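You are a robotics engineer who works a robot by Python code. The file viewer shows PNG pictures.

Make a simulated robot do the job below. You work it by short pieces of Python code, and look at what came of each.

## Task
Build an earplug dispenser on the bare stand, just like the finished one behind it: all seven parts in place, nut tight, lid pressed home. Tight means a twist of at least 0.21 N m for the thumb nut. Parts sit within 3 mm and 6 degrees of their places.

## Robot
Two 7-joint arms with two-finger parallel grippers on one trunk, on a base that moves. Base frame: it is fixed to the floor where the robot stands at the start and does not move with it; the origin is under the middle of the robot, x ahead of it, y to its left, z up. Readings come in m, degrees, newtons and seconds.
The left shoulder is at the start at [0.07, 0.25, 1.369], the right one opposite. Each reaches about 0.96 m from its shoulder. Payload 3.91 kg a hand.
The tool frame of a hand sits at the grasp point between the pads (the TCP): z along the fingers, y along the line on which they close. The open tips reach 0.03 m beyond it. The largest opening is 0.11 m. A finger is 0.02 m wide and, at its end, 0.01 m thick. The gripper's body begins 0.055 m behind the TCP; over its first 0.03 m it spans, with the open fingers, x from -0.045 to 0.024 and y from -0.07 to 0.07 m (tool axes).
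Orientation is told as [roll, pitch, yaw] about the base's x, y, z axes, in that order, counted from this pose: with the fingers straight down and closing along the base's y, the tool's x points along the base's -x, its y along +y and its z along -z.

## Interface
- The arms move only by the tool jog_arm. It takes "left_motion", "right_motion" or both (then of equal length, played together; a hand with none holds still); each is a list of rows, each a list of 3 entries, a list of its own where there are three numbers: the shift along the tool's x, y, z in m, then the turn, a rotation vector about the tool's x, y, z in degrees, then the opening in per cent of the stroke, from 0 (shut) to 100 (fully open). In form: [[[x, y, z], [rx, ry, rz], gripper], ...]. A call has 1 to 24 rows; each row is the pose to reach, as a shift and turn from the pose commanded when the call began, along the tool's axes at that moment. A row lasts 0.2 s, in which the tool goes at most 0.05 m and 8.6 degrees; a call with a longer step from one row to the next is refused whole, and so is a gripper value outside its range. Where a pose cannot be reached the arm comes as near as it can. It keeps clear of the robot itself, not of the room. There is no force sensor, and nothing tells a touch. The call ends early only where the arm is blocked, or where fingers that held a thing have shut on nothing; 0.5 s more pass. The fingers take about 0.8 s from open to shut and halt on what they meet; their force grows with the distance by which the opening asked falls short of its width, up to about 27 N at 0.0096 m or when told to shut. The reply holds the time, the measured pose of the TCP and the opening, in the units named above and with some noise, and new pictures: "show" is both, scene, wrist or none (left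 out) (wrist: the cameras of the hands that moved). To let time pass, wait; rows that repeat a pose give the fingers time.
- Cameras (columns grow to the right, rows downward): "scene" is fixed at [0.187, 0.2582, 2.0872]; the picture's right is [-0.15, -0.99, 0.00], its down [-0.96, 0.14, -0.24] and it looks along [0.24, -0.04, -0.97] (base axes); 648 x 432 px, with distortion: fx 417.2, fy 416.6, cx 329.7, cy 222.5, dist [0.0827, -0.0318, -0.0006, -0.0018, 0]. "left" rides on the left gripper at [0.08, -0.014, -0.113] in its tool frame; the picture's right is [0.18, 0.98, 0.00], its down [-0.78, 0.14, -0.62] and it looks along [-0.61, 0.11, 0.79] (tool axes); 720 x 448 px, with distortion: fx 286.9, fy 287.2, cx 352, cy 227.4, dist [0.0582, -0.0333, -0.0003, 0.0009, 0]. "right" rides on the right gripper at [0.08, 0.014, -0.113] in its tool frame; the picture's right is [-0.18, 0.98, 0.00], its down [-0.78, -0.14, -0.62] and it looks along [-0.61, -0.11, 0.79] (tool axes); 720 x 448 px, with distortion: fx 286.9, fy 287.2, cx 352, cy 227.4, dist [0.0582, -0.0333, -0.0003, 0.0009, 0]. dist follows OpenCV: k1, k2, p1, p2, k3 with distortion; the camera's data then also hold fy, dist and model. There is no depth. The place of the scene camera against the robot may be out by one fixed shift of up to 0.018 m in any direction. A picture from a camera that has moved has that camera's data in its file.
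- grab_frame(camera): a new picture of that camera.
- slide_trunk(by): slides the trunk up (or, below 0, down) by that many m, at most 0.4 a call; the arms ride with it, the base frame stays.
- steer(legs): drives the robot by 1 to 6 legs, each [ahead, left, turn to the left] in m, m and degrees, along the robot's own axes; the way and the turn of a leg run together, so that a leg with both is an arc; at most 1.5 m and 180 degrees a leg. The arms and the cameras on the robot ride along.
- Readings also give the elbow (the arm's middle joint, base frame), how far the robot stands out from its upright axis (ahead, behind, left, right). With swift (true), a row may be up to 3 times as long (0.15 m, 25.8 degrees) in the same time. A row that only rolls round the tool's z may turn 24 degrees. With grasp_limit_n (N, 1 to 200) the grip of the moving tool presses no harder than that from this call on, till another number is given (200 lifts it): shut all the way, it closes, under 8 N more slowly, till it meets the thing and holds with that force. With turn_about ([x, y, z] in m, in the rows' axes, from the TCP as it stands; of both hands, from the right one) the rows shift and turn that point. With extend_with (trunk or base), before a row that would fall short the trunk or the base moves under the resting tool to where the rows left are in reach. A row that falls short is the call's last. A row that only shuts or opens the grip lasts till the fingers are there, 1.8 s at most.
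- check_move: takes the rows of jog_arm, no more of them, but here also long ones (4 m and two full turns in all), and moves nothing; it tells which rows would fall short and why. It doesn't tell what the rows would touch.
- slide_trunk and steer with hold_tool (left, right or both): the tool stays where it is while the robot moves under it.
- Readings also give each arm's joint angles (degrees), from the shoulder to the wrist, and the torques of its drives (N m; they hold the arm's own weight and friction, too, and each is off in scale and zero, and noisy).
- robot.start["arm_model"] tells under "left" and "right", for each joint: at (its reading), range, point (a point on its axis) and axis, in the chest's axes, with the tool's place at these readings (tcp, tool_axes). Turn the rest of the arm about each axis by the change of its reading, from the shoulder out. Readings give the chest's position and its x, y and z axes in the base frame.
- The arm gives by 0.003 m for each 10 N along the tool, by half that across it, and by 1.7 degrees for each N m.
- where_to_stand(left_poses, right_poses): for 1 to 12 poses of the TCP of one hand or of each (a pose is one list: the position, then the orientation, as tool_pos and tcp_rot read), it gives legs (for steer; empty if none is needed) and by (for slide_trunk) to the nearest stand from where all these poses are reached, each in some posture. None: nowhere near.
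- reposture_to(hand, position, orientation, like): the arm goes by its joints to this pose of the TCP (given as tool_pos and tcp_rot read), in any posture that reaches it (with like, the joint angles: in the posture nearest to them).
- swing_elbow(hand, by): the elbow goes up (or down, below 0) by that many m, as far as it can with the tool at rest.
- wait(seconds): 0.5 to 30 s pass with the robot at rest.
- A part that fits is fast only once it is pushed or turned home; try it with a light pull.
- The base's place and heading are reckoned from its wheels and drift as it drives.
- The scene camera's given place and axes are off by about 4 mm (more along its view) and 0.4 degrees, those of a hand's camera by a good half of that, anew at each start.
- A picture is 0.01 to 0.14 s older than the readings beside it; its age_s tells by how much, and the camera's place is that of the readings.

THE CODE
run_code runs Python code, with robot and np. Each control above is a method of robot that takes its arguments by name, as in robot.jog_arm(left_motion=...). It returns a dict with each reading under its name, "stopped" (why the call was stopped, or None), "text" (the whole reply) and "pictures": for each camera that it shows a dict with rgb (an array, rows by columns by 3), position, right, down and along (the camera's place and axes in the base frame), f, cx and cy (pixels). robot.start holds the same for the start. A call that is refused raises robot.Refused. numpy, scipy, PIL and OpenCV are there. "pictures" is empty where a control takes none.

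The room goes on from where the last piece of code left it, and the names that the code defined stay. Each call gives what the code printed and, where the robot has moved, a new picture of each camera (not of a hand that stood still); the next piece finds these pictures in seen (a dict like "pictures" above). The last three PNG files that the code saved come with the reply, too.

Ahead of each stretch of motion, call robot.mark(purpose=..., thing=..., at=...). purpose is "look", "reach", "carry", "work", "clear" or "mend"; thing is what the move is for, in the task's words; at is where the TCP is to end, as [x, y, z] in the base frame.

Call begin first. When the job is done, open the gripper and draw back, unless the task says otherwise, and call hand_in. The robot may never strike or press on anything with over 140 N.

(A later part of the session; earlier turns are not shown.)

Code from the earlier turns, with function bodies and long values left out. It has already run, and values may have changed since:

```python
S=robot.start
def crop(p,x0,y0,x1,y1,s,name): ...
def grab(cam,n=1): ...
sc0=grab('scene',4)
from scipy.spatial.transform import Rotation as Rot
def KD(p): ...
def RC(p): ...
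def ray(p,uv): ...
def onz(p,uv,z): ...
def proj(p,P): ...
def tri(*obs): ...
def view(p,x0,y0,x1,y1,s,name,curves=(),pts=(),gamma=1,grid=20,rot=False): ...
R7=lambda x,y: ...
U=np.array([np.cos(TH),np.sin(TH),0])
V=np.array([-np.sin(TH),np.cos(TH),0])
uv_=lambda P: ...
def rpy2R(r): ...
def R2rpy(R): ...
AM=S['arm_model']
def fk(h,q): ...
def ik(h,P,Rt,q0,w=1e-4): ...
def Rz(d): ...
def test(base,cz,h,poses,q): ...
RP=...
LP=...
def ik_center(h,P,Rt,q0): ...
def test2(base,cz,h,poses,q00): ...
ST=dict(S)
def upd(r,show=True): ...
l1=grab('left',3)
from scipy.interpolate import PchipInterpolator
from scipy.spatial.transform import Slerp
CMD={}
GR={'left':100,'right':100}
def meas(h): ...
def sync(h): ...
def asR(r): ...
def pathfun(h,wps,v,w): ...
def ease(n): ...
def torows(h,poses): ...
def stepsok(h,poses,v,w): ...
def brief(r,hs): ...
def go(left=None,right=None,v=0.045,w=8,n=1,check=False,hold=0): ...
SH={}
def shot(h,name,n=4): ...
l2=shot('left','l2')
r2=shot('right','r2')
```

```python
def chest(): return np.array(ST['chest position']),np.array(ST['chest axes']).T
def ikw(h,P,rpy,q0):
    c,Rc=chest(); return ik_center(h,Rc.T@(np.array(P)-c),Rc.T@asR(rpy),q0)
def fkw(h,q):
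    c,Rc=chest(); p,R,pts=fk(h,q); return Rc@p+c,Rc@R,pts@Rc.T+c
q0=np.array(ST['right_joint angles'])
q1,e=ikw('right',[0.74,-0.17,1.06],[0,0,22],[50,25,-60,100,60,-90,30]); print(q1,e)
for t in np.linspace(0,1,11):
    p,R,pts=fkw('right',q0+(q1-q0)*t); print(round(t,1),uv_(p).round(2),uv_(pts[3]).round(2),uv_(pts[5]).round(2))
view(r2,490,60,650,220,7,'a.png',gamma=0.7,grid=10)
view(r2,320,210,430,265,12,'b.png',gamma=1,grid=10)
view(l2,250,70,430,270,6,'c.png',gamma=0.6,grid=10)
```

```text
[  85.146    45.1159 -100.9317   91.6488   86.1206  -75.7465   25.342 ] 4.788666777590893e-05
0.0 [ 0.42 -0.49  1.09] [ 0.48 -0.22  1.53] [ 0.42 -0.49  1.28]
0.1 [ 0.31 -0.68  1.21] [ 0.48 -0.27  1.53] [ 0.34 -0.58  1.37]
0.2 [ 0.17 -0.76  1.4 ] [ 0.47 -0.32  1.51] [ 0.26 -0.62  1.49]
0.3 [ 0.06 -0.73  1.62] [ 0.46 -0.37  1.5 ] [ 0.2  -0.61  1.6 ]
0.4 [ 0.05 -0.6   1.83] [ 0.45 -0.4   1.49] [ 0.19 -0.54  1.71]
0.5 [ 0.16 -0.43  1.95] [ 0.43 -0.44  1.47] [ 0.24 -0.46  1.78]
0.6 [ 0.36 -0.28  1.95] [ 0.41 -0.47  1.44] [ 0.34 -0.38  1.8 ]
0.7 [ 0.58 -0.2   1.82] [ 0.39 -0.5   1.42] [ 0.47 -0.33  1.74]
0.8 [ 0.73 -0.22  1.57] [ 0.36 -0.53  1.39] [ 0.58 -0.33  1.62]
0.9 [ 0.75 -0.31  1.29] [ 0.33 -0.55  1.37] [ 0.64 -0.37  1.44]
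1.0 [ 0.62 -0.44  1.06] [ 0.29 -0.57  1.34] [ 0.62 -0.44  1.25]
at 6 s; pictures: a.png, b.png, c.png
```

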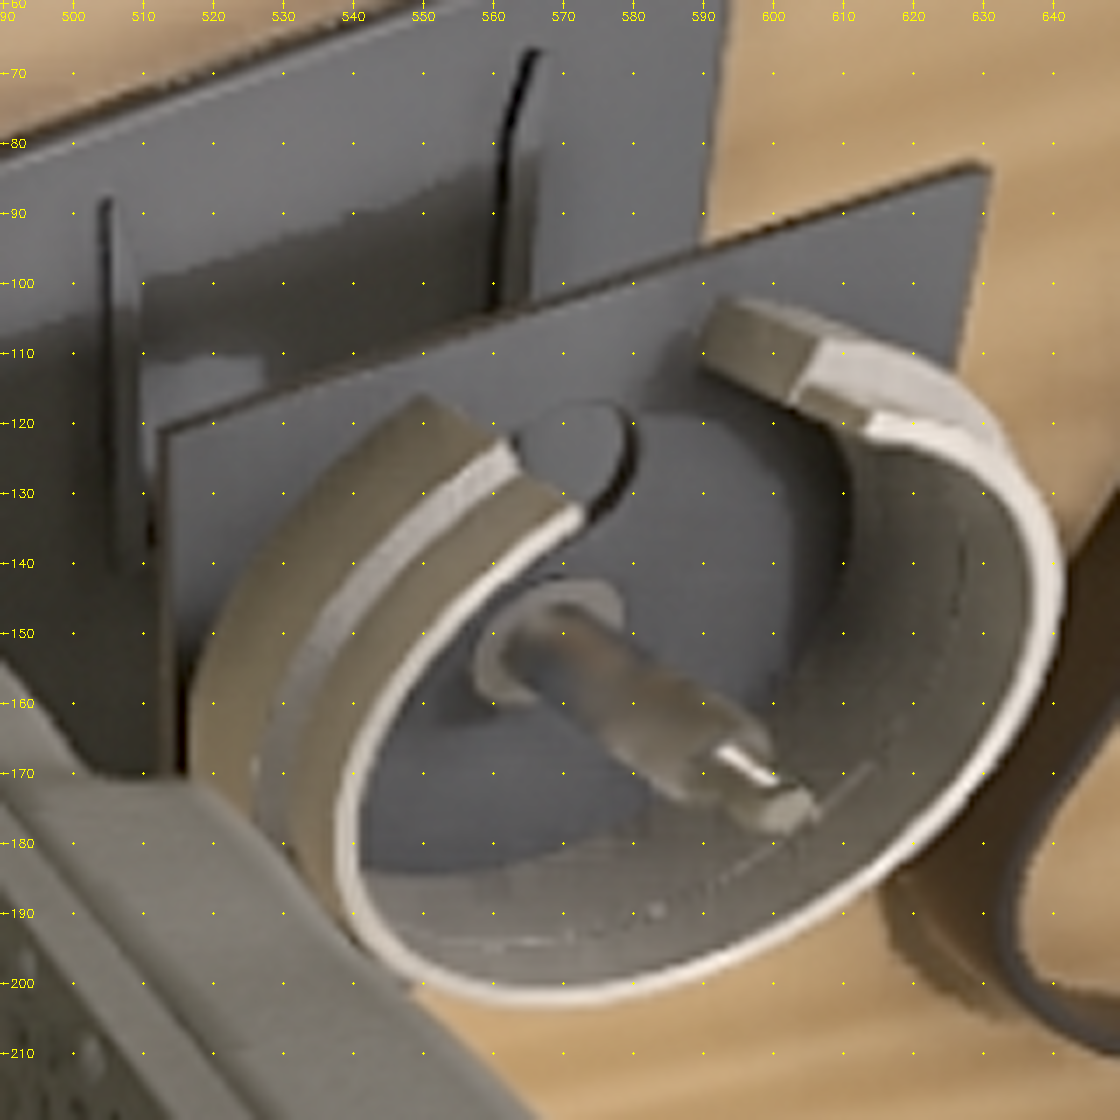

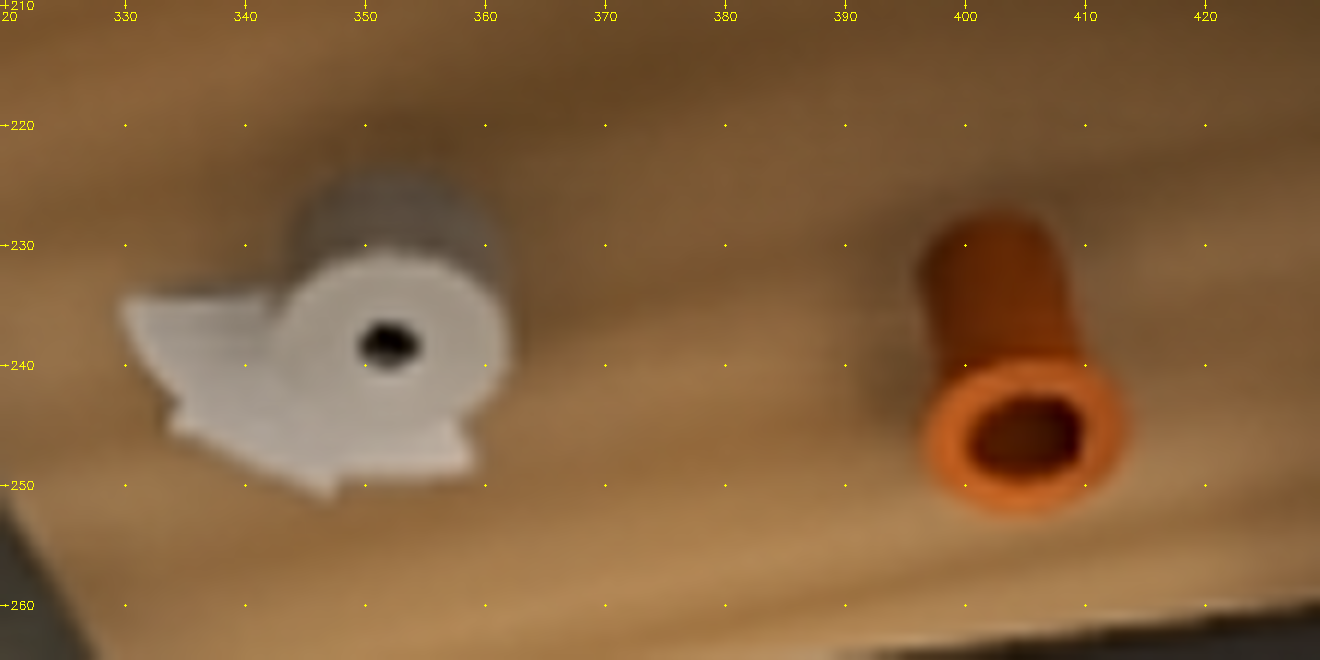

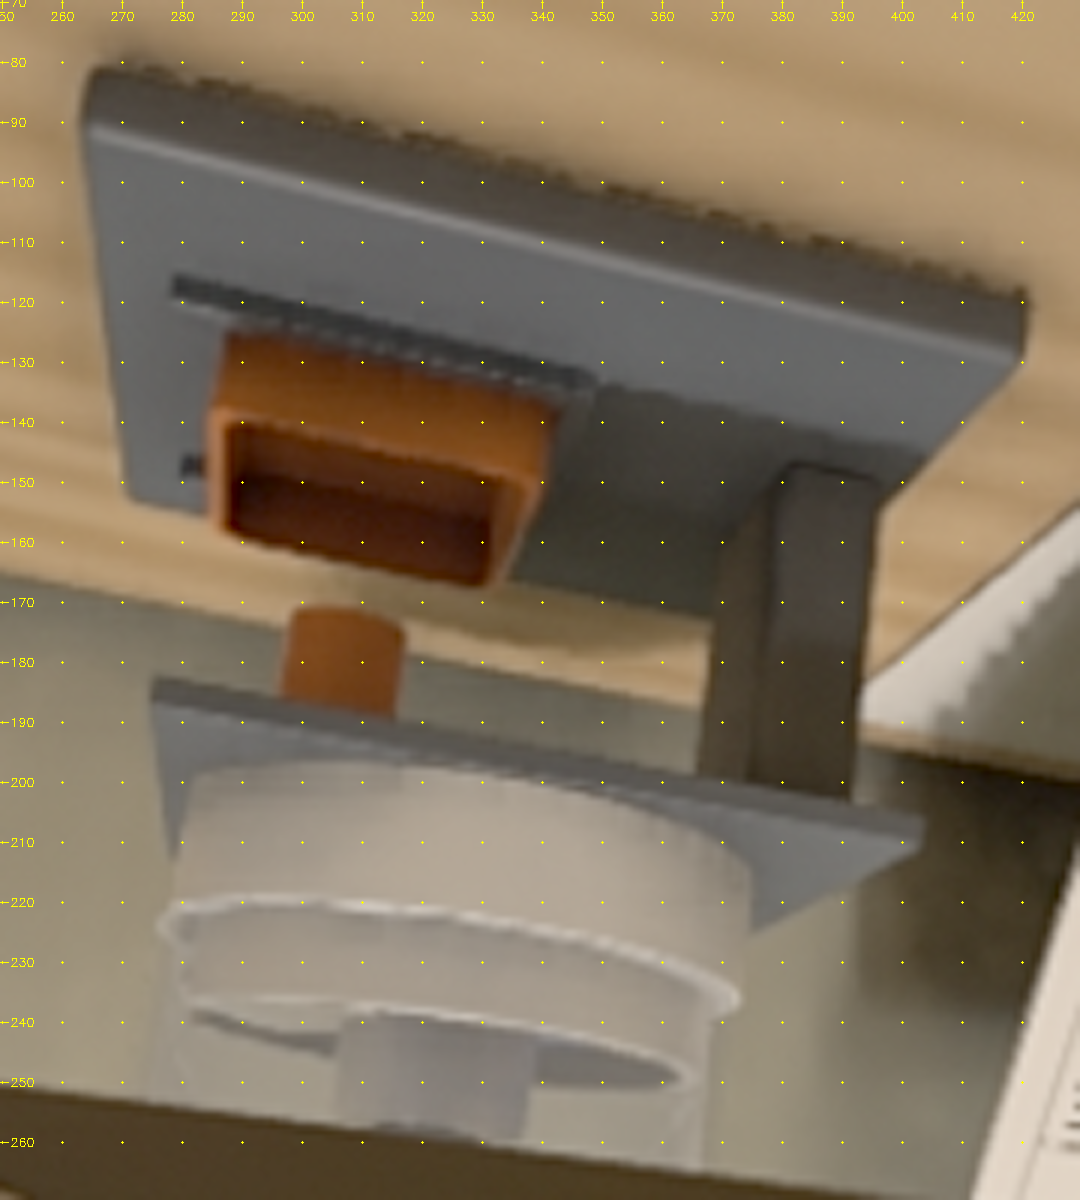

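```python
from scipy.optimize import minimize
def ikn(h,P,rpy,q0):
    c,Rc=chest(); return ik(h,Rc.T@(np.array(P)-c),Rc.T@asR(rpy),q0)
PT=[0.76,-0.19,1.03]
q1,e=ikn('right',PT,[0,0,22],[55,25,-60,80,70,-85,20]); print(q1,e)
def segs(qm,pr=False):
    J=0
    for a,b in((q0,qm),(qm,q1)):
        out=[fkw('right',a+(b-a)*t) for t in np.linspace(0,1,8)]
        A,B=out[0][0],out[-1][0]
        for i,(p,R,pts) in enumerate(out):
            t=np.clip(np.dot(p-A,B-A)/np.dot(B-A,B-A),0,1); dev=np.linalg.norm(p-A-t*(B-A))
            if i: J+=np.linalg.norm(p-out[i-1][0])
            J+=300*(max(0,dev-0.14)**2+max(0,-0.51-p@V)**2+max(0,-0.51-pts[5]@V)**2+max(0,1.03-p[2])**2+max(0,p@U-0.82)**2+max(0,pts[3][1]+0.02)**2+max(0,1.04-pts[3][2])**2)
            if pr: print(round(dev,2),uv_(p).round(2),'elb',uv_(pts[3]).round(2),'wr',uv_(pts[5]).round(2))
    rg=np.array(AM['right']['range'])
    J+=0.01*np.sum(np.maximum(0,rg[:,0]+8-qm)**2+np.maximum(0,qm-rg[:,1]+8)**2)
    return J+2e-5*(np.sum((qm-q0)**2)+np.sum((qm-q1)**2))
s=minimize(segs,[45,-5,30,100,75,-5,50],method='L-BFGS-B',options=dict(maxiter=40,eps=1e-3))
qm=s.x; print(qm,s.fun); segs(qm,True)
pm,Rm,_=fkw('right',qm); print(pm,R2rpy(Rm))
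```

```text
[ 57.3062  41.2837 -62.0133  85.4595  65.7738 -92.7458  15.5936] 5.057344039386594e-06
[-58.1784 -18.0395 103.1108 141.8834  80.5474 -70.9083  49.3606] 8.780030222731165
0.0 [ 0.42 -0.49  1.09] elb [ 0.48 -0.22  1.53] wr [ 0.42 -0.49  1.28]
0.13 [ 0.23 -0.51  0.99] elb [ 0.52 -0.24  1.37] wr [ 0.33 -0.47  1.15]
0.16 [ 0.05 -0.51  1.  ] elb [ 0.48 -0.23  1.21] wr [ 0.21 -0.44  1.08]
0.12 [-0.07 -0.52  1.07] elb [ 0.39 -0.2   1.08] wr [ 0.09 -0.41  1.06]
0.08 [-0.11 -0.53  1.15] elb [ 0.26 -0.14  1.  ] wr [-0.02 -0.37  1.1 ]
0.08 [-0.1  -0.53  1.19] elb [ 0.1  -0.08  0.99] wr [-0.1  -0.35  1.16]
0.06 [-0.09 -0.51  1.2 ] elb [-0.04 -0.03  1.05] wr [-0.14 -0.33  1.24]
0.0 [-0.11 -0.46  1.18] elb [-0.15  0.01  1.17] wr [-0.15 -0.33  1.32]
0.0 [-0.11 -0.46  1.18] elb [-0.15  0.01  1.17] wr [-0.15 -0.33  1.32]
0.1 [ 0.05 -0.5   1.06] elb [-0.11 -0.07  1.07] wr [-0.07 -0.42  1.18]
0.1 [ 0.26 -0.51  1.02] elb [-0.04 -0.16  1.  ] wr [ 0.09 -0.49  1.11]
0.03 [ 0.44 -0.46  1.04] elb [ 0.05 -0.25  0.98] wr [ 0.28 -0.52  1.11]
0.09 [ 0.57 -0.38  1.07] elb [ 0.14 -0.34  0.99] wr [ 0.44 -0.49  1.16]
0.14 [ 0.63 -0.33  1.07] elb [ 0.21 -0.42  1.04] wr [ 0.55 -0.44  1.2 ]
0.11 [ 0.65 -0.36  1.05] elb [ 0.26 -0.49  1.12] wr [ 0.61 -0.43  1.22]
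0.0 [ 0.63 -0.47  1.03] elb [ 0.27 -0.54  1.21] wr [ 0.63 -0.47  1.22]
[ 0.0726 -0.4624  1.1833] [  40.5912  -20.0919 -120.0785]
at 6 s; pictures: none, as the robot has not moved
```

```python
_A={h:[np.array(a)/np.linalg.norm(a) for a in AM[h]['axis']] for h in AM}
_K={h:[np.array([[0,-a[2],a[1]],[a[2],0,-a[0]],[-a[1],a[0],0]]) for a in _A[h]] for h in AM}
_P={h:np.array(AM[h]['point']) for h in AM}; I3=np.eye(3)
def fk(h,q):
    m=AM[h]; R=I3; t=np.zeros(3); pts=[]; th=np.radians(np.array(q)-m['at']); sn=np.sin(th); cs=1-np.cos(th)
    for i in range(7):
        p=_P[h][i]; K=_K[h][i]; pts.append(R@p+t)
        Ri=I3+sn[i]*K+cs[i]*(K@K); t=t+R@(p-Ri@p); R=R@Ri
    return R@np.array(m['tcp'])+t, R@np.array(m['tool_axes']).T, np.array(pts)
import time; t0=time.time()
res=[]
for x0 in ([25,-15,10,90,75,-5,50],[20,-15,0,80,30,-30,50],[40,-15,30,70,110,20,50],[25,-15,20,95,-10,-50,50]):
    s=minimize(segs,x0,method='L-BFGS-B',bounds=[(5,90),(-18,40),(-60,100),(50,125),(-60,150),(-90,70),(20,80)],options=dict(maxiter=25,eps=1e-3))
    print(s.x,s.fun,time.time()-t0); res.append(s)
s=min(res,key=lambda s:s.fun); qm=s.x; segs(qm,True)
pm,Rm,_=fkw('right',qm); print(pm,R2rpy(Rm))
```

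```text
[  5.     -18.      13.5196  88.4269 -39.5885  70.      50.1656] 60.95159018636563 0.34834861755371094
[  5.     -18.      52.4017 125.     -17.602   60.0589  49.9716] 46.12184737476172 0.7999441623687744
[  5.     -18.     -21.1589 125.     150.      70.      49.8798] 67.16779837821359 1.1678617000579834
[  5.     -18.      52.4021 125.     -17.6049  60.0593  49.9535] 46.121846264802166 1.5334317684173584
0.0 [ 0.42 -0.49  1.09] elb [ 0.48 -0.22  1.53] wr [ 0.42 -0.49  1.28]
0.13 [ 0.28 -0.51  1.07] elb [ 0.51 -0.24  1.44] wr [ 0.36 -0.52  1.24]
0.21 [ 0.17 -0.53  1.09] elb [ 0.51 -0.25  1.33] wr [ 0.31 -0.53  1.21]
0.23 [ 0.09 -0.54  1.16] elb [ 0.49 -0.24  1.23] wr [ 0.28 -0.54  1.2 ]
0.21 [ 0.07 -0.55  1.23] elb [ 0.44 -0.22  1.14] wr [ 0.26 -0.54  1.19]
0.16 [ 0.11 -0.55  1.3 ] elb [ 0.38 -0.2   1.07] wr [ 0.25 -0.53  1.17]
0.09 [ 0.18 -0.53  1.32] elb [ 0.29 -0.17  1.01] wr [ 0.25 -0.51  1.15]
0.0 [ 0.26 -0.5   1.3 ] elb [ 0.2  -0.13  0.99] wr [ 0.25 -0.47  1.11]
0.0 [ 0.26 -0.5   1.3 ] elb [ 0.2  -0.13  0.99] wr [ 0.25 -0.47  1.11]
0.12 [ 0.37 -0.56  1.35] elb [ 0.23 -0.2   0.99] wr [ 0.36 -0.49  1.17]
0.24 [ 0.51 -0.56  1.39] elb [ 0.26 -0.27  1.  ] wr [ 0.46 -0.48  1.23]
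0.32 [ 0.66 -0.5   1.4 ] elb [ 0.28 -0.34  1.03] wr [ 0.53 -0.45  1.28]
0.34 [ 0.77 -0.41  1.35] elb [ 0.3  -0.4   1.07] wr [ 0.58 -0.41  1.3 ]
0.28 [ 0.8  -0.36  1.23] elb [ 0.3  -0.45  1.11] wr [ 0.62 -0.4   1.29]
0.16 [ 0.74 -0.39  1.11] elb [ 0.29 -0.5   1.16] wr [ 0.64 -0.41  1.26]
0.0 [ 0.63 -0.47  1.03] elb [ 0.27 -0.54  1.21] wr [ 0.63 -0.47  1.22]
[ 0.4306 -0.358   1.3023] [175.4066  -5.5549 170.0296]
at 6 s; pictures: none, as the robot has not moved
```

```python
def jac(h,q):
    p,R,_=fk(h,q); J=np.zeros((6,7))
    for i in range(7):
        d=np.array(q,float); d[i]+=0.01; p2,R2,_=fk(h,d); M=R2@R.T
        J[:,i]=np.r_[p2-p,M[2,1],M[0,2],M[1,0]]/0.01
    return p,R,J
def simik(h,q,poses,W=np.ones(7)):
    c,Rc=chest(); q=np.array(q,float); out=[]
    for P,Rt in poses:
        for it in range(2):
            p,R,J=jac(h,q); e=np.r_[Rc.T@(P-c)-p,Rot.from_matrix(Rc.T@Rt@R.T).as_rotvec()]
            q=q+W*(np.linalg.pinv(J*W)@e)
        out.append(q.copy())
    return out
def line(A,Ra,B,Rb,n=40):
    sl=Slerp([0,1],Rot.from_matrix([asR(Ra),asR(Rb)])); return [(np.array(A)+(np.array(B)-A)*t,sl(t).as_matrix()) for t in np.linspace(0,1,n)]
print(simik('right',S['right_joint angles'],line([0.3313,-0.4345,1.1108],[0,0,0],[0.5769,-0.2916,1.0898],[0,0,12]))[-1], q0)
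print(simik('left',S['left_joint angles'],line([0.7767,0.3321,1.097],[0,0,0],[0.5773,0.3911,0.9286],[0,-42,27]))[-1], ST['left_joint angles'])
qs,e=ikn('right',CMD['right'][0],CMD['right'][1],[55,-5,60,120,105,112,80]); print('after swing',qs,e,fkw('right',qs)[2][3])
def seg1(qm,a,pr=False):
    J=0
    out=[fkw('right',a+(qm-a)*t) for t in np.linspace(0,1,9)]
    A,B=out[0][0],out[-1][0]
    for i,(p,R,pts) in enumerate(out):
        t=np.clip(np.dot(p-A,B-A)/np.dot(B-A,B-A),0,1); dev=np.linalg.norm(p-A-t*(B-A))
        if i: J+=np.linalg.norm(p-out[i-1][0])
        J+=300*(max(0,dev-0.16)**2+max(0,-0.52-p@V)**2+max(0,-0.54-pts[5]@V)**2+max(0,1.03-p[2])**2+max(0,min(A[2],B[2])-0.03-p[2])**2+max(0,p@U-0.82)**2+max(0,pts[3][1]+0.04)**2+max(0,0.99-pts[3][2])**2)
        if pr: print(round(dev,2),uv_(p).round(2),'elb',uv_(pts[3]).round(2),'wr',uv_(pts[5]).round(2))
    return J+np.linalg.norm(B-PT)+1e-5*np.sum((qm-q1)**2)
for a in (q0,qs):
    res=[minimize(seg1,x0,args=(a,),method='L-BFGS-B',bounds=[(-10,120),(-18,60),(-70,140),(30,135),(-100,150),(-100,-25),(-40,120)],options=dict(maxiter=80,eps=1e-3)) for x0 in ([25,-15,10,90,75,-30,50],[20,-15,0,80,0,-30,50],[80,-15,110,70,-60,-30,50],[25,-15,20,95,-40,-50,50])]
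    for s in res: print(s.x,s.fun)
    s=min(res,key=lambda s:s.fun); seg1(s.x,a,True)
```

```text
[ 71.6701 -36.5448  84.1743 119.3867 105.3079  92.6751  86.2683] [117.6 -20.7 137.2 120.2  81.9  46.7  82.5]
[ 12.745   49.0254 -53.849  122.1248  -4.2082 -84.6505  88.51  ] [18.1, 51.3, -60.6, 122.8, -2.6, -85.5, 93.2]
after swing [ 73.4369 -22.      88.3944 110.1101 104.6137 114.      79.9506] 0.46999143249142444 [ 0.5506 -0.0192  1.2634]
[ 77.7741 -13.3211 140.     135.      40.3163 -25.      15.6358] 1.6723255076474244
[ 77.7728 -13.32   140.     135.      40.3229 -25.      15.6344] 1.6723255367601197
[ 79.0425 -18.     140.      31.5063 131.2791 -25.      18.446 ] 11.854575754219873
[ 77.774  -13.3213 140.     135.      40.3162 -25.      15.6298] 1.672325509835637
0.0 [ 0.42 -0.49  1.09] elb [ 0.48 -0.22  1.53] wr [ 0.42 -0.49  1.28]
0.02 [ 0.36 -0.5   1.06] elb [ 0.49 -0.23  1.5 ] wr [ 0.4  -0.48  1.25]
0.03 [ 0.3  -0.5   1.04] elb [ 0.5  -0.24  1.47] wr [ 0.37 -0.47  1.21]
0.03 [ 0.24 -0.51  1.03] elb [ 0.51 -0.25  1.44] wr [ 0.34 -0.47  1.19]
0.02 [ 0.2  -0.52  1.03] elb [ 0.51 -0.26  1.41] wr [ 0.31 -0.45  1.16]
0.02 [ 0.16 -0.52  1.03] elb [ 0.51 -0.27  1.37] wr [ 0.28 -0.44  1.14]
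0.01 [ 0.12 -0.53  1.03] elb [ 0.51 -0.27  1.34] wr [ 0.25 -0.43  1.13]
0.0 [ 0.09 -0.53  1.03] elb [ 0.51 -0.28  1.31] wr [ 0.22 -0.42  1.12]
0.0 [ 0.07 -0.53  1.03] elb [ 0.5  -0.28  1.27] wr [ 0.19 -0.4   1.11]
[-10.     -18.     -28.2092 135.     150.     -25.      17.4828] 25.27385335073007
[ -10.      -18.        1.8007  105.9111 -100.      -25.       14.8065] 22.083180312776264
[ 88.8282 -18.     140.      57.4104  -8.5225 -25.       9.4111] 33.049828503943985
[ -10.      -18.        1.801   105.9113 -100.      -25.       14.8014] 22.083180302310875
0.0 [ 0.41 -0.51  1.09] elb [ 0.5  -0.23  1.26] wr [ 0.39 -0.58  1.26]
0.13 [ 0.29 -0.55  1.1 ] elb [ 0.48 -0.22  1.2 ] wr [ 0.4  -0.58  1.26]
0.22 [ 0.23 -0.6   1.19] elb [ 0.45 -0.21  1.15] wr [ 0.41 -0.57  1.24]
0.27 [ 0.27 -0.62  1.29] elb [ 0.41 -0.2   1.1 ] wr [ 0.43 -0.54  1.22]
0.27 [ 0.39 -0.61  1.34] elb [ 0.36 -0.18  1.05] wr [ 0.45 -0.51  1.19]
0.24 [ 0.52 -0.58  1.29] elb [ 0.31 -0.16  1.02] wr [ 0.47 -0.46  1.15]
0.19 [ 0.59 -0.53  1.19] elb [ 0.25 -0.13  1.  ] wr [ 0.48 -0.4   1.1 ]
0.1 [ 0.6  -0.47  1.07] elb [ 0.18 -0.11  0.99] wr [ 0.47 -0.33  1.05]
0.0 [ 0.56 -0.41  1.01] elb [ 0.12 -0.08  0.99] wr [ 0.45 -0.25  1.  ]
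at 6 s; pictures: none, as the robot has not moved
```

```python
HP=np.array([[0,.067,.03],[0,-.067,.03],[-.045,.075,-.06],[-.045,-.075,-.06],[.024,.075,-.06],[.024,-.075,-.06],[.105,.035,-.113],[.105,-.01,-.113]])
cC,RC_=chest()
def fkq(h,q):
    p,R,pts=fk(h,q); return RC_@p+cC,RC_@R,pts@RC_.T+cC
def multi(x,pr=False):
    Q=[q0]+list(x.reshape(-1,7)); J=0
    for a,b in zip(Q[:-1],Q[1:]):
        out=[fkq('right',a+(b-a)*t) for t in np.linspace(0,1,7)]
        A,B=out[0][0],out[-1][0]; J+=np.linalg.norm((b-a)*[1,1,1,1,.5,.5,.3])*0.003
        for i,(p,R,pts) in enumerate(out):
            if not i: continue
            t=np.clip(np.dot(p-A,B-A)/np.dot(B-A,B-A),0,1); dev=np.linalg.norm(p-A-t*(B-A)); H=HP@R.T+p
            J+=np.linalg.norm(p-out[i-1][0])
            vm=min((H@V).min(),pts[5]@V-0.06,pts[3]@V-0.07); zm=min(H[:,2].min(),pts[5][2]-.06)
            J+=300*(max(0,dev-0.16)**2+max(0,-0.60-vm)**2+max(0,0.99-zm)**2+max(0,min(A[2],B[2])-0.025-p[2])**2+max(0,(H@U).max()-0.9)**2+max(0,pts[3][1]+0.06)**2+max(0,0.36-H[:,0].min())**2)
            if pr: print(round(dev,2),round(vm,3),round(zm,2),uv_(p).round(2),'elb',uv_(pts[3]).round(2),'wr',uv_(pts[5]).round(2),'z',uv_(R[:,2]).round(2))
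        if pr: print('  q',b.round(1))
    return J+np.linalg.norm(B-PT)+0.0033*np.linalg.norm((Q[-1]-q1)*[1,1,1,1,.5,.5,.3])
bnd=[(-20,120),(-18,60),(-90,140),(30,138),(-150,150),(-110,110),(-150,150)]
last=[(10,90),(0,50),(-90,-25),(40,125),(-20,100),(-105,-50),(-40,120)]
t0=time.time(); res=[]
for x0 in ([[40,-12,80,130,40,0,40],[0,-10,10,110,0,-40,50],list(q1)],[[50,-15,90,120,80,20,60],[10,-12,10,90,70,-20,40],list(q1)],[[10,-15,50,125,20,-20,50],[15,5,-25,95,10,-60,40]]):
    x0=np.array(x0,float); s=minimize(lambda x:multi(x*50),x0.ravel()/50,method='L-BFGS-B',bounds=np.array(bnd*(len(x0)-1)+last)/50,options=dict(maxiter=120,eps=1e-5))
    print(s.x.reshape(-1,7)*50,s.fun,time.time()-t0); res.append(s)
for s in (min(res[:2],key=lambda s:s.fun),res[2]): multi(s.x*50,True); print()
```

```text
[[ 97.0703 -12.6648  84.787  135.1941  89.1956 110.     -13.2098]
 [ -3.4269 -13.3899  -2.0915 107.1387  42.4831 109.9729  68.3302]
 [ 21.39    45.5977 -25.      99.572   71.0992 -50.      13.1849]] 2.6351816353295865 8.271662473678589
[[ 86.0484 -10.4696  83.9974 136.9178 107.5973 110.     134.7693]
 [  1.4321 -13.5774   5.0035 104.2564  47.3204  99.2985 143.1157]
 [ 22.8945  45.2082 -25.      94.8636  82.4555 -50.       2.6742]] 2.4113218848141353 16.9687762260437
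[[ 37.4257 -14.901   42.9756 138.     106.8803 110.     150.    ]
 [ 90.      30.7425 -25.     105.5476 -20.     -50.     -31.5646]] 4.269936949658302 21.00637149810791
0.03 -0.592 1.06 [ 0.37 -0.5   1.1 ] elb [ 0.49 -0.24  1.5 ] wr [ 0.37 -0.51  1.29] z [ 0.02  0.06 -1.  ]
0.04 -0.602 1.07 [ 0.34 -0.51  1.11] elb [ 0.5  -0.26  1.48] wr [ 0.32 -0.53  1.3 ] z [ 0.07  0.09 -0.99]
0.04 -0.602 1.09 [ 0.31 -0.52  1.13] elb [ 0.5  -0.27  1.44] wr [ 0.28 -0.54  1.31] z [ 0.14  0.08 -0.99]
0.04 -0.599 1.11 [ 0.29 -0.53  1.15] elb [ 0.51 -0.29  1.41] wr [ 0.25 -0.54  1.34] z [ 0.22  0.02 -0.97]
0.02 -0.593 1.13 [ 0.27 -0.54  1.18] elb [ 0.51 -0.3   1.38] wr [ 0.22 -0.53  1.36] z [ 0.29 -0.05 -0.95]
0.0 -0.592 1.16 [ 0.27 -0.55  1.21] elb [ 0.5  -0.31  1.35] wr [ 0.2  -0.52  1.39] z [ 0.36 -0.14 -0.92]
  q [ 86.  -10.5  84.  136.9 107.6 110.  134.8]
0.03 -0.603 1.18 [ 0.24 -0.56  1.21] elb [ 0.49 -0.3   1.25] wr [ 0.24 -0.54  1.4 ] z [-0.02 -0.11 -0.99]
0.04 -0.604 1.16 [ 0.23 -0.57  1.22] elb [ 0.46 -0.28  1.17] wr [ 0.31 -0.54  1.39] z [-0.42 -0.12 -0.9 ]
0.03 -0.601 1.15 [ 0.24 -0.56  1.22] elb [ 0.4  -0.25  1.1 ] wr [ 0.39 -0.53  1.34] z [-0.74 -0.18 -0.65]
0.01 -0.576 1.14 [ 0.28 -0.54  1.21] elb [ 0.34 -0.22  1.04] wr [ 0.45 -0.49  1.27] z [-0.91 -0.3  -0.29]
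0.02 -0.52 1.1 [ 0.32 -0.5   1.18] elb [ 0.26 -0.18  1.  ] wr [ 0.49 -0.42  1.16] z [-0.89 -0.45  0.1 ]
0.0 -0.456 0.99 [ 0.37 -0.43  1.13] elb [ 0.18 -0.14  0.98] wr [ 0.49 -0.32  1.05] z [-0.68 -0.61  0.42]
  q [  1.4 -13.6   5.  104.3  47.3  99.3 143.1]
0.09 -0.53 1.01 [ 0.46 -0.5   1.18] elb [ 0.18 -0.21  0.97] wr [ 0.51 -0.35  1.07] z [-0.23 -0.78  0.58]
0.15 -0.555 1.02 [ 0.57 -0.51  1.21] elb [ 0.17 -0.28  0.98] wr [ 0.52 -0.38  1.08] z [ 0.28 -0.7   0.66]
0.16 -0.53 1.04 [ 0.66 -0.49  1.2 ] elb [ 0.17 -0.35  1.  ] wr [ 0.52 -0.41  1.1 ] z [ 0.71 -0.43  0.56]
0.14 -0.511 1.05 [ 0.7  -0.47  1.16] elb [ 0.16 -0.41  1.03] wr [ 0.52 -0.45  1.11] z [ 0.96 -0.08  0.27]
0.08 -0.554 1.03 [ 0.7  -0.45  1.1 ] elb [ 0.15 -0.47  1.07] wr [ 0.51 -0.49  1.13] z [ 0.96  0.22 -0.14]
0.0 -0.601 0.99 [ 0.64 -0.47  1.04] elb [ 0.13 -0.52  1.11] wr [ 0.5  -0.54  1.15] z [ 0.73  0.4  -0.56]
  q [ 22.9  45.2 -25.   94.9  82.5 -50.    2.7]

0.06 -0.611 1.05 [ 0.33 -0.52  1.08] elb [ 0.51 -0.24  1.45] wr [ 0.35 -0.52  1.27] z [-0.12  0.   -0.99]
0.08 -0.627 1.06 [ 0.26 -0.55  1.1 ] elb [ 0.51 -0.26  1.37] wr [ 0.29 -0.54  1.29] z [-0.21 -0.04 -0.98]
0.08 -0.624 1.08 [ 0.21 -0.56  1.13] elb [ 0.5  -0.26  1.29] wr [ 0.27 -0.54  1.31] z [-0.28 -0.12 -0.95]
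0.07 -0.609 1.11 [ 0.2  -0.57  1.16] elb [ 0.48 -0.25  1.21] wr [ 0.26 -0.53  1.34] z [-0.33 -0.22 -0.92]
0.04 -0.584 1.14 [ 0.22 -0.56  1.19] elb [ 0.44 -0.24  1.13] wr [ 0.28 -0.5   1.35] z [-0.35 -0.33 -0.88]
0.0 -0.551 1.14 [ 0.25 -0.53  1.19] elb [ 0.38 -0.22  1.07] wr [ 0.31 -0.45  1.35] z [-0.33 -0.41 -0.85]
  q [ 37.4 -14.9  43.  138.  106.9 110.  150. ]
0.11 -0.606 1.3 [ 0.23 -0.59  1.37] elb [ 0.41 -0.29  1.11] wr [ 0.35 -0.46  1.43] z [-0.66 -0.67 -0.34]
0.17 -0.561 1.45 [ 0.23 -0.54  1.57] elb [ 0.43 -0.35  1.16] wr [ 0.38 -0.44  1.51] z [-0.8  -0.52  0.31]
0.16 -0.501 1.52 [ 0.29 -0.44  1.73] elb [ 0.43 -0.4   1.21] wr [ 0.4  -0.42  1.58] z [-0.6  -0.09  0.8 ]
0.13 -0.521 1.58 [ 0.39 -0.35  1.82] elb [ 0.42 -0.45  1.27] wr [ 0.41 -0.39  1.64] z [-0.12  0.21  0.97]
0.08 -0.562 1.62 [ 0.49 -0.36  1.86] elb [ 0.4  -0.49  1.33] wr [ 0.43 -0.37  1.68] z [0.34 0.09 0.94]
0.0 -0.596 1.66 [ 0.51 -0.44  1.88] elb [ 0.36 -0.53  1.39] wr [ 0.44 -0.37  1.72] z [ 0.4  -0.35  0.85]
  q [ 90.   30.7 -25.  105.5 -20.  -50.  -31.6]
at 6 s; pictures: none, as the robot has not moved
```

```python
last=[(10,90),(-5,50),(-90,-20),(40,125),(-20,100),(-108,-50),(-60,120)]
bnd=[(-20,120),(-18,60),(-90,140),(20,138),(-150,150),(-110,110),(-150,150)]
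t0=time.time(); res=[]
for x0 in ([[75,-15,85,45,-85,-75,-75],[50,15,-30,65,40,-95,0]],[[60,-15,60,45,-50,-75,-50],[50,15,-30,65,40,-95,0]],[[100,-15,135,100,-90,-45,-90],[60,-17,70,50,-65,-80,-50],[50,15,-30,65,40,-95,0]]):
    x0=np.array(x0,float); s=minimize(lambda x:multi(x*50),x0.ravel()/50,method='L-BFGS-B',bounds=np.array(bnd*(len(x0)-1)+last)/50,options=dict(maxiter=120,eps=1e-5))
    print(s.x.reshape(-1,7)*50,s.fun,time.time()-t0); res.append(s)
for s in (min(res[:2],key=lambda s:s.fun),res[2]): multi(s.x*50,True); print()
```

```text
[[  89.911   -16.5464  140.       32.1681 -150.      -68.3415 -150.    ]
 [  55.0275   -5.      -20.       40.       57.6798 -108.       51.3295]] 9.943599405823804 3.719492197036743
[[  89.9255  -16.5104  140.       32.1545 -150.      -68.6669 -150.    ]
 [  55.0638   -5.      -20.       40.       57.4034 -108.       51.4652]] 9.943686673884208 7.059709310531616
[[ 113.8191  -10.0051  140.      138.      -56.0945  -37.3487   31.0935]
 [  93.2347  -16.2121  140.       31.7782  -98.9493 -110.      -77.1852]
 [  58.2235   -5.      -20.       40.      -20.     -108.      -14.2593]] 3.2798991303159 13.551152229309082
0.1 -0.633 1.06 [ 0.45 -0.58  1.09] elb [ 0.49 -0.23  1.51] wr [ 0.5  -0.51  1.26] z [-0.26 -0.39 -0.88]
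0.19 -0.721 1.05 [ 0.58 -0.66  1.12] elb [ 0.5  -0.24  1.48] wr [ 0.58 -0.52  1.25] z [ 0.02 -0.73 -0.68]
0.19 -0.651 1.05 [ 0.75 -0.63  1.12] elb [ 0.51 -0.25  1.45] wr [ 0.65 -0.51  1.23] z [ 0.5  -0.62 -0.61]
0.1 -0.595 1.06 [ 0.84 -0.52  1.08] elb [ 0.51 -0.25  1.42] wr [ 0.72 -0.49  1.22] z [ 0.65 -0.18 -0.74]
0.04 -0.547 0.99 [ 0.84 -0.45  1.04] elb [ 0.51 -0.26  1.39] wr [ 0.78 -0.45  1.22] z [ 0.32  0.05 -0.94]
0.0 -0.53 0.99 [ 0.8  -0.45  1.03] elb [ 0.51 -0.26  1.35] wr [ 0.82 -0.41  1.22] z [-0.14 -0.2  -0.97]
  q [  89.9  -16.5  140.    32.2 -150.   -68.3 -150. ]
0.06 -0.602 0.99 [ 0.77 -0.5   1.02] elb [ 0.51 -0.28  1.32] wr [ 0.79 -0.49  1.21] z [-0.12 -0.06 -0.99]
0.09 -0.608 1.01 [ 0.78 -0.53  1.04] elb [ 0.5  -0.29  1.29] wr [ 0.77 -0.54  1.23] z [ 0.02  0.03 -1.  ]
0.08 -0.602 1.03 [ 0.81 -0.52  1.07] elb [ 0.49 -0.3   1.26] wr [ 0.77 -0.54  1.26] z [ 0.18  0.13 -0.98]
0.07 -0.565 1.04 [ 0.84 -0.45  1.09] elb [ 0.48 -0.31  1.23] wr [ 0.79 -0.51  1.26] z [ 0.25  0.29 -0.92]
0.06 -0.494 1.01 [ 0.83 -0.34  1.07] elb [ 0.46 -0.3   1.19] wr [ 0.81 -0.43  1.23] z [ 0.13  0.51 -0.85]
0.0 -0.403 0.99 [ 0.77 -0.21  1.03] elb [ 0.44 -0.3   1.16] wr [ 0.81 -0.34  1.16] z [-0.19  0.68 -0.7 ]
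  q [  55.    -5.   -20.    40.    57.7 -108.    51.3]

0.04 -0.58 1.06 [ 0.33 -0.51  1.09] elb [ 0.48 -0.23  1.53] wr [ 0.39 -0.48  1.27] z [-0.33 -0.14 -0.93]
0.08 -0.602 1.08 [ 0.28 -0.54  1.11] elb [ 0.48 -0.25  1.53] wr [ 0.37 -0.48  1.26] z [-0.49 -0.32 -0.81]
0.11 -0.604 1.07 [ 0.26 -0.57  1.12] elb [ 0.48 -0.26  1.53] wr [ 0.35 -0.47  1.26] z [-0.47 -0.49 -0.73]
0.1 -0.602 1.05 [ 0.26 -0.57  1.1 ] elb [ 0.48 -0.27  1.52] wr [ 0.32 -0.47  1.25] z [-0.33 -0.56 -0.76]
0.07 -0.604 1.02 [ 0.27 -0.54  1.08] elb [ 0.48 -0.29  1.52] wr [ 0.3  -0.46  1.24] z [-0.15 -0.47 -0.87]
0.0 -0.552 1.01 [ 0.28 -0.48  1.05] elb [ 0.48 -0.3   1.52] wr [ 0.28 -0.45  1.24] z [-0.01 -0.19 -0.98]
  q [113.8 -10.  140.  138.  -56.1 -37.3  31.1]
0.1 -0.603 0.99 [ 0.43 -0.52  1.03] elb [ 0.49 -0.29  1.49] wr [ 0.37 -0.51  1.21] z [ 0.3  -0.08 -0.95]
0.15 -0.602 0.99 [ 0.56 -0.51  1.04] elb [ 0.5  -0.29  1.47] wr [ 0.47 -0.54  1.2 ] z [ 0.48  0.15 -0.86]
0.15 -0.61 0.99 [ 0.67 -0.47  1.06] elb [ 0.5  -0.28  1.45] wr [ 0.57 -0.55  1.2 ] z [ 0.49  0.43 -0.76]
0.12 -0.591 1.01 [ 0.74 -0.4   1.08] elb [ 0.51 -0.28  1.42] wr [ 0.67 -0.53  1.21] z [ 0.33  0.67 -0.67]
0.06 -0.545 1.05 [ 0.77 -0.33  1.12] elb [ 0.51 -0.27  1.4 ] wr [ 0.76 -0.48  1.23] z [ 0.05  0.79 -0.61]
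0.0 -0.478 1.09 [ 0.78 -0.27  1.15] elb [ 0.51 -0.27  1.38] wr [ 0.83 -0.42  1.26] z [-0.26  0.77 -0.59]
  q [  93.2  -16.2  140.    31.8  -98.9 -110.   -77.2]
0.03 -0.557 1.05 [ 0.76 -0.38  1.11] elb [ 0.51 -0.28  1.35] wr [ 0.8  -0.5   1.26] z [-0.19  0.63 -0.75]
0.06 -0.601 1.05 [ 0.75 -0.46  1.11] elb [ 0.5  -0.3   1.31] wr [ 0.78 -0.54  1.27] z [-0.17  0.43 -0.89]
0.1 -0.605 1.07 [ 0.74 -0.51  1.11] elb [ 0.5  -0.31  1.28] wr [ 0.78 -0.55  1.3 ] z [-0.19  0.18 -0.96]
0.11 -0.595 1.08 [ 0.75 -0.52  1.12] elb [ 0.49 -0.31  1.25] wr [ 0.79 -0.51  1.3 ] z [-0.22 -0.08 -0.97]
0.08 -0.57 1.05 [ 0.77 -0.5   1.1 ] elb [ 0.47 -0.31  1.21] wr [ 0.81 -0.44  1.28] z [-0.25 -0.32 -0.91]
0.0 -0.517 0.99 [ 0.77 -0.44  1.05] elb [ 0.45 -0.31  1.18] wr [ 0.82 -0.35  1.2 ] z [-0.26 -0.52 -0.82]
  q [  58.2   -5.   -20.    40.   -20.  -108.   -14.3]
at 6 s; pictures: none, as the robot has not moved
```

```python
last=[(-10,90),(-14,50),(-90,5),(35,125),(-60,100),(-108,-40),(-100,120)]
rng=np.random.default_rng(0); t0=time.time(); res2=[]
B_=np.array(bnd+last,float)
while time.time()-t0<70:
    x0=np.r_[[90,-13,125,120,-30,-30,20],[20,-10,-10,85,10,-70,30]]+rng.normal(size=14)*([25,3,20,30,60,40,60]+[20,5,10,25,40,25,40])*(len(res2)>0)
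    x0=np.clip(x0,B_[:,0],B_[:,1])
    s=minimize(lambda x:multi(x*50),x0/50,method='L-BFGS-B',bounds=B_/50,options=dict(maxiter=70,eps=1e-5)); res2.append(s)
print(sorted(round(s.fun,2) for s in res2))
sb=min(res2,key=lambda s:s.fun); multi(sb.x*50,True)
```

```text
[np.float64(3.63), np.float64(3.63), np.float64(3.64), np.float64(4.16), np.float64(4.28), np.float64(4.28), np.float64(4.3), np.float64(4.78), np.float64(4.84), np.float64(4.88), np.float64(4.92), np.float64(5.12), np.float64(5.25), np.float64(5.42), np.float64(5.59), np.float64(5.87), np.float64(5.87), np.float64(5.99), np.float64(6.07), np.float64(6.17), np.float64(6.39), np.float64(6.4), np.float64(6.45), np.float64(6.49), np.float64(6.71), np.float64(6.81), np.float64(8.46), np.float64(9.34), np.float64(9.47), np.float64(11.16), np.float64(13.47)]
0.04 -0.6 1.05 [ 0.35 -0.51  1.08] elb [ 0.5  -0.24  1.47] wr [ 0.36 -0.52  1.27] z [-0.04  0.03 -1.  ]
0.06 -0.613 1.04 [ 0.3  -0.53  1.08] elb [ 0.51 -0.26  1.4 ] wr [ 0.31 -0.53  1.27] z [-0.06  0.01 -1.  ]
0.06 -0.615 1.05 [ 0.26 -0.55  1.09] elb [ 0.51 -0.26  1.33] wr [ 0.27 -0.54  1.28] z [-0.06 -0.06 -1.  ]
0.04 -0.61 1.08 [ 0.24 -0.57  1.11] elb [ 0.5  -0.27  1.25] wr [ 0.25 -0.54  1.3 ] z [-0.06 -0.16 -0.99]
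0.02 -0.602 1.1 [ 0.24 -0.57  1.13] elb [ 0.47 -0.26  1.19] wr [ 0.24 -0.53  1.32] z [-0.04 -0.25 -0.97]
0.0 -0.592 1.12 [ 0.25 -0.56  1.15] elb [ 0.43 -0.25  1.13] wr [ 0.25 -0.51  1.33] z [-0.   -0.31 -0.95]
  q [ 50.1 -14.3  65.5 135.9 123.6 110.  150. ]
0.1 -0.608 1.19 [ 0.2  -0.59  1.25] elb [ 0.45 -0.26  1.15] wr [ 0.3  -0.51  1.38] z [-0.55 -0.46 -0.7 ]
0.16 -0.602 1.34 [ 0.18 -0.58  1.41] elb [ 0.46 -0.26  1.18] wr [ 0.34 -0.49  1.44] z [-0.87 -0.48 -0.15]
0.17 -0.576 1.44 [ 0.23 -0.54  1.59] elb [ 0.48 -0.27  1.21] wr [ 0.38 -0.47  1.5 ] z [-0.8  -0.39  0.46]
0.11 -0.548 1.5 [ 0.33 -0.49  1.72] elb [ 0.49 -0.27  1.23] wr [ 0.41 -0.43  1.56] z [-0.42 -0.34  0.84]
0.03 -0.529 1.55 [ 0.42 -0.46  1.78] elb [ 0.5  -0.27  1.26] wr [ 0.43 -0.37  1.61] z [-0.04 -0.44  0.9 ]
0.0 -0.51 1.59 [ 0.46 -0.44  1.79] elb [ 0.5  -0.27  1.29] wr [ 0.45 -0.31  1.65] z [ 0.06 -0.69  0.72]
  q [ 75.  -13.8   5.  115.1 -60.  -40.   42.9]
at 6 s; pictures: none, as the robot has not moved
```

```python
PN=np.array([0.85,-0.24,0.98])
def leg1(b,pr=False):
    a=q0; out=[fkq('right',a+(b-a)*t) for t in np.linspace(0,1,13)]; A,B=out[0][0],out[-1][0]; J=0
    for i,(p,R,pts) in enumerate(out):
        if not i: continue
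        t=np.clip(np.dot(p-A,B-A)/np.dot(B-A,B-A),0,1); dev=np.linalg.norm(p-A-t*(B-A)); H=HP@R.T+p
        J+=np.linalg.norm(p-out[i-1][0]); vm=min((H@V).min(),pts[5]@V-0.06); zm=H[:,2].min()
        J+=1000*(max(0,dev-0.16)**2+max(0,-0.61-vm)**2+max(0,0.99-zm)**2+max(0,min(A[2],B[2])-0.025-p[2])**2)
        if pr: print(round(dev,2),round(vm,3),round(zm,2),uv_(p).round(2),R2rpy(R).round(0))
    return J+np.linalg.norm(B-PN)+0.3*Rot.from_matrix(out[-1][1].T@rpy2R([0,0,20])).magnitude()**2
B_=np.array([(60,130),(-17,30),(100,140),(60,135),(-130,0),(-80,-30),(-150,50)],float)
s=minimize(lambda x:leg1(x*50),np.array([113,-12,140,132,-80,-37,-90])/50,method='L-BFGS-B',bounds=B_/50,options=dict(maxiter=100,eps=1e-5))
qa=s.x*50; print(qa,s.fun); leg1(qa,True)
print('table right edge',uv_(onz(r2,(238,109),0.812)),uv_(onz(r2,(329,270),0.812)))
```

```text
[ 105.4344  -17.      140.      135.      -66.0747  -30.     -150.    ] 1.7360222064135107
0.02 -0.57 1.06 [ 0.37 -0.49  1.09] [ 0. 12. 40.]
0.04 -0.571 1.05 [ 0.33 -0.51  1.09] [10. 20. 70.]
0.06 -0.595 1.04 [ 0.3  -0.52  1.09] [ 26.  19. 103.]
0.08 -0.602 1.04 [ 0.28 -0.53  1.1 ] [ 38.   8. 133.]
0.1 -0.601 1.04 [ 0.26 -0.55  1.1 ] [ 43. -10. 160.]
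0.11 -0.629 1.05 [ 0.26 -0.56  1.1 ] [  38.  -29. -173.]
0.11 -0.633 1.06 [ 0.26 -0.56  1.1 ] [  19.  -43. -136.]
0.1 -0.611 1.06 [ 0.26 -0.56  1.09] [ -9. -43. -91.]
0.09 -0.568 1.02 [ 0.26 -0.55  1.07] [-27. -30. -54.]
0.06 -0.579 0.99 [ 0.26 -0.53  1.05] [-31. -11. -27.]
0.03 -0.573 0.98 [ 0.26 -0.5   1.04] [-24.   6.  -1.]
0.0 -0.541 0.99 [ 0.25 -0.47  1.03] [-9. 16. 28.]
table right edge [ 0.3967 -0.638   0.812 ] [ 0.712  -0.6455  0.812 ]
at 6 s; pictures: none, as the robot has not moved
```

```python
def multi(x,pr=False,ns=11):
    Q=[q0]+list(x.reshape(-1,7)); J=0
    for a,b in zip(Q[:-1],Q[1:]):
        out=[fkq('right',a+(b-a)*t) for t in np.linspace(0,1,ns)]
        A,B=out[0][0],out[-1][0]; J+=np.linalg.norm((b-a)*[1,1,1,1,.5,.5,.3])*0.003
        for i,(p,R,pts) in enumerate(out):
            if not i: continue
            t=min(1,max(0,np.dot(p-A,B-A)/np.dot(B-A,B-A))); dev=np.linalg.norm(p-A-t*(B-A)); H=HP@R.T+p
            J+=np.linalg.norm(p-out[i-1][0])
            vm=min((H@V).min(),pts[5]@V-0.06,pts[3]@V-0.07); zm=min(H[:,2].min(),pts[5][2]-.06)
            J+=300*(max(0,dev-0.16)**2+max(0,-0.60-vm)**2+max(0,0.985-zm)**2+max(0,min(A[2],B[2])-0.025-p[2])**2+max(0,(H@U).max()-0.9)**2+max(0,pts[3][1]+0.06)**2+max(0,0.36-H[:,0].min())**2)
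            if pr: print(round(dev,2),round(vm,3),round(zm,2),uv_(p).round(2),'elb',uv_(pts[3]).round(2),'wr',uv_(pts[5]).round(2),R2rpy(R).round(0))
        if pr: print('  q',b.round(1))
    return J+np.linalg.norm(B-PT)+0.0033*np.linalg.norm((Q[-1]-q1)*[1,1,1,1,.5,.5,.3])+0.5*(3-np.trace(out[-1][1].T@R22))
R22=rpy2R([0,0,22])
last=[(10,90),(-5,50),(-90,-20),(40,125),(-20,100),(-108,-50),(-60,120)]
res3=[]
for x0 in ([[113.8,-10,140,138,-56,-37,31],[93,-16,140,32,-99,-110,-77],[58,-5,-20,40,-20,-108,-14]],[[86,-10.5,84,137,107,110,135],[1.4,-13.6,5,104,47,99,143],[23,45,-25,95,82,-50,3]],[[100,-17,140,60,60,60,100],[50,-10,0,45,0,30,60],[50,25,-45,70,50,-90,15]]):
    x0=np.array(x0,float); s=minimize(lambda x:multi(x*50),x0.ravel()/50,method='L-BFGS-B',bounds=np.array(bnd*(len(x0)-1)+last)/50,options=dict(maxiter=120,eps=1e-5)); print(s.fun); res3.append(s)
sb=min(res3,key=lambda s:s.fun); multi(sb.x*50,True)
```

```text
3.5937593452433307
2.9289553139918754
3.074006835024627
0.01 -0.584 1.06 [ 0.4 -0.5  1.1] elb [ 0.49 -0.23  1.52] wr [ 0.39 -0.5   1.29] [ 3. -1.  1.]
0.02 -0.593 1.07 [ 0.38 -0.5   1.1 ] elb [ 0.49 -0.24  1.51] wr [ 0.36 -0.52  1.29] [ 6. -1. -9.]
0.03 -0.599 1.07 [ 0.36 -0.51  1.11] elb [ 0.49 -0.26  1.5 ] wr [ 0.34 -0.53  1.3 ] [  9.  -2. -19.]
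0.03 -0.602 1.08 [ 0.34 -0.52  1.13] elb [ 0.49 -0.27  1.49] wr [ 0.31 -0.53  1.31] [ 12.  -2. -29.]
0.03 -0.603 1.09 [ 0.33 -0.52  1.14] elb [ 0.5  -0.28  1.48] wr [ 0.28 -0.54  1.32] [ 15.  -3. -39.]
0.03 -0.601 1.11 [ 0.32 -0.53  1.15] elb [ 0.5  -0.29  1.46] wr [ 0.26 -0.54  1.34] [ 18.  -4. -47.]
0.03 -0.598 1.12 [ 0.31 -0.54  1.17] elb [ 0.5  -0.3   1.45] wr [ 0.24 -0.54  1.35] [ 21.  -4. -56.]
0.02 -0.595 1.14 [ 0.3  -0.54  1.19] elb [ 0.5  -0.31  1.44] wr [ 0.22 -0.53  1.36] [ 25.  -5. -63.]
0.01 -0.589 1.15 [ 0.29 -0.55  1.21] elb [ 0.5  -0.32  1.43] wr [ 0.2  -0.53  1.38] [ 29.  -5. -69.]
0.0 -0.59 1.17 [ 0.29 -0.55  1.24] elb [ 0.5  -0.32  1.41] wr [ 0.18 -0.52  1.39] [ 34.  -6. -75.]
  q [ 96.2  -8.6  89.6 137.3 109.7 110.  128.6]
0.03 -0.599 1.18 [ 0.26 -0.56  1.23] elb [ 0.5  -0.32  1.35] wr [ 0.2  -0.53  1.41] [ 18.  -7. -72.]
0.05 -0.604 1.19 [ 0.24 -0.56  1.22] elb [ 0.49 -0.31  1.28] wr [ 0.23 -0.54  1.41] [  2.  -7. -69.]
0.06 -0.604 1.18 [ 0.23 -0.57  1.22] elb [ 0.47 -0.3   1.22] wr [ 0.27 -0.54  1.41] [-14.  -7. -66.]
0.06 -0.604 1.17 [ 0.23 -0.57  1.23] elb [ 0.45 -0.28  1.16] wr [ 0.32 -0.54  1.39] [-30.  -6. -62.]
0.05 -0.597 1.16 [ 0.23 -0.56  1.23] elb [ 0.41 -0.26  1.1 ] wr [ 0.37 -0.53  1.36] [-46.  -5. -58.]
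0.04 -0.582 1.15 [ 0.25 -0.55  1.22] elb [ 0.36 -0.24  1.06] wr [ 0.41 -0.5   1.31] [-61.  -3. -54.]
0.02 -0.556 1.14 [ 0.27 -0.53  1.21] elb [ 0.31 -0.21  1.02] wr [ 0.45 -0.47  1.25] [-76.  -0. -49.]
0.01 -0.517 1.11 [ 0.3  -0.5   1.19] elb [ 0.26 -0.18  1.  ] wr [ 0.47 -0.42  1.18] [-90.   4. -43.]
0.0 -0.472 1.05 [ 0.32 -0.46  1.15] elb [ 0.2  -0.15  0.98] wr [ 0.47 -0.36  1.11] [-103.    8.  -37.]
0.0 -0.427 0.98 [ 0.33 -0.4   1.12] elb [ 0.13 -0.12  0.98] wr [ 0.46 -0.28  1.04] [-114.   14.  -31.]
  q [ -5.8 -13.5   1.  109.   48.7 101.8 145.2]
0.06 -0.48 0.99 [ 0.41 -0.45  1.15] elb [ 0.15 -0.16  0.97] wr [ 0.48 -0.3   1.05] [-128.   30.  -23.]
0.11 -0.51 1.0 [ 0.49 -0.47  1.18] elb [ 0.16 -0.2   0.97] wr [ 0.5  -0.32  1.06] [-149.   44.  -27.]
0.14 -0.515 1.02 [ 0.58 -0.47  1.2 ] elb [ 0.17 -0.24  0.97] wr [ 0.51 -0.34  1.08] [177.  49. -45.]
0.16 -0.494 1.03 [ 0.65 -0.45  1.2 ] elb [ 0.18 -0.27  0.98] wr [ 0.53 -0.36  1.09] [142.  41. -64.]
0.16 -0.478 1.05 [ 0.7  -0.43  1.19] elb [ 0.19 -0.31  0.99] wr [ 0.54 -0.38  1.11] [119.  24. -71.]
0.16 -0.466 1.06 [ 0.74 -0.41  1.16] elb [ 0.2  -0.35  1.01] wr [ 0.55 -0.41  1.12] [101.   3. -68.]
0.15 -0.492 1.05 [ 0.74 -0.4   1.13] elb [ 0.21 -0.39  1.02] wr [ 0.56 -0.43  1.14] [ 84. -16. -56.]
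0.12 -0.52 1.02 [ 0.73 -0.41  1.09] elb [ 0.22 -0.42  1.04] wr [ 0.56 -0.46  1.16] [ 62. -30. -35.]
0.07 -0.549 1.0 [ 0.69 -0.43  1.06] elb [ 0.22 -0.45  1.07] wr [ 0.57 -0.49  1.19] [ 37. -32.  -7.]
0.0 -0.579 1.0 [ 0.64 -0.47  1.05] elb [ 0.22 -0.48  1.09] wr [ 0.57 -0.52  1.21] [ 18. -22.  17.]
  q [ 32.3  33.  -20.   91.   59.3 -88.8   0.9]
at 6 s; pictures: none, as the robot has not moved
```

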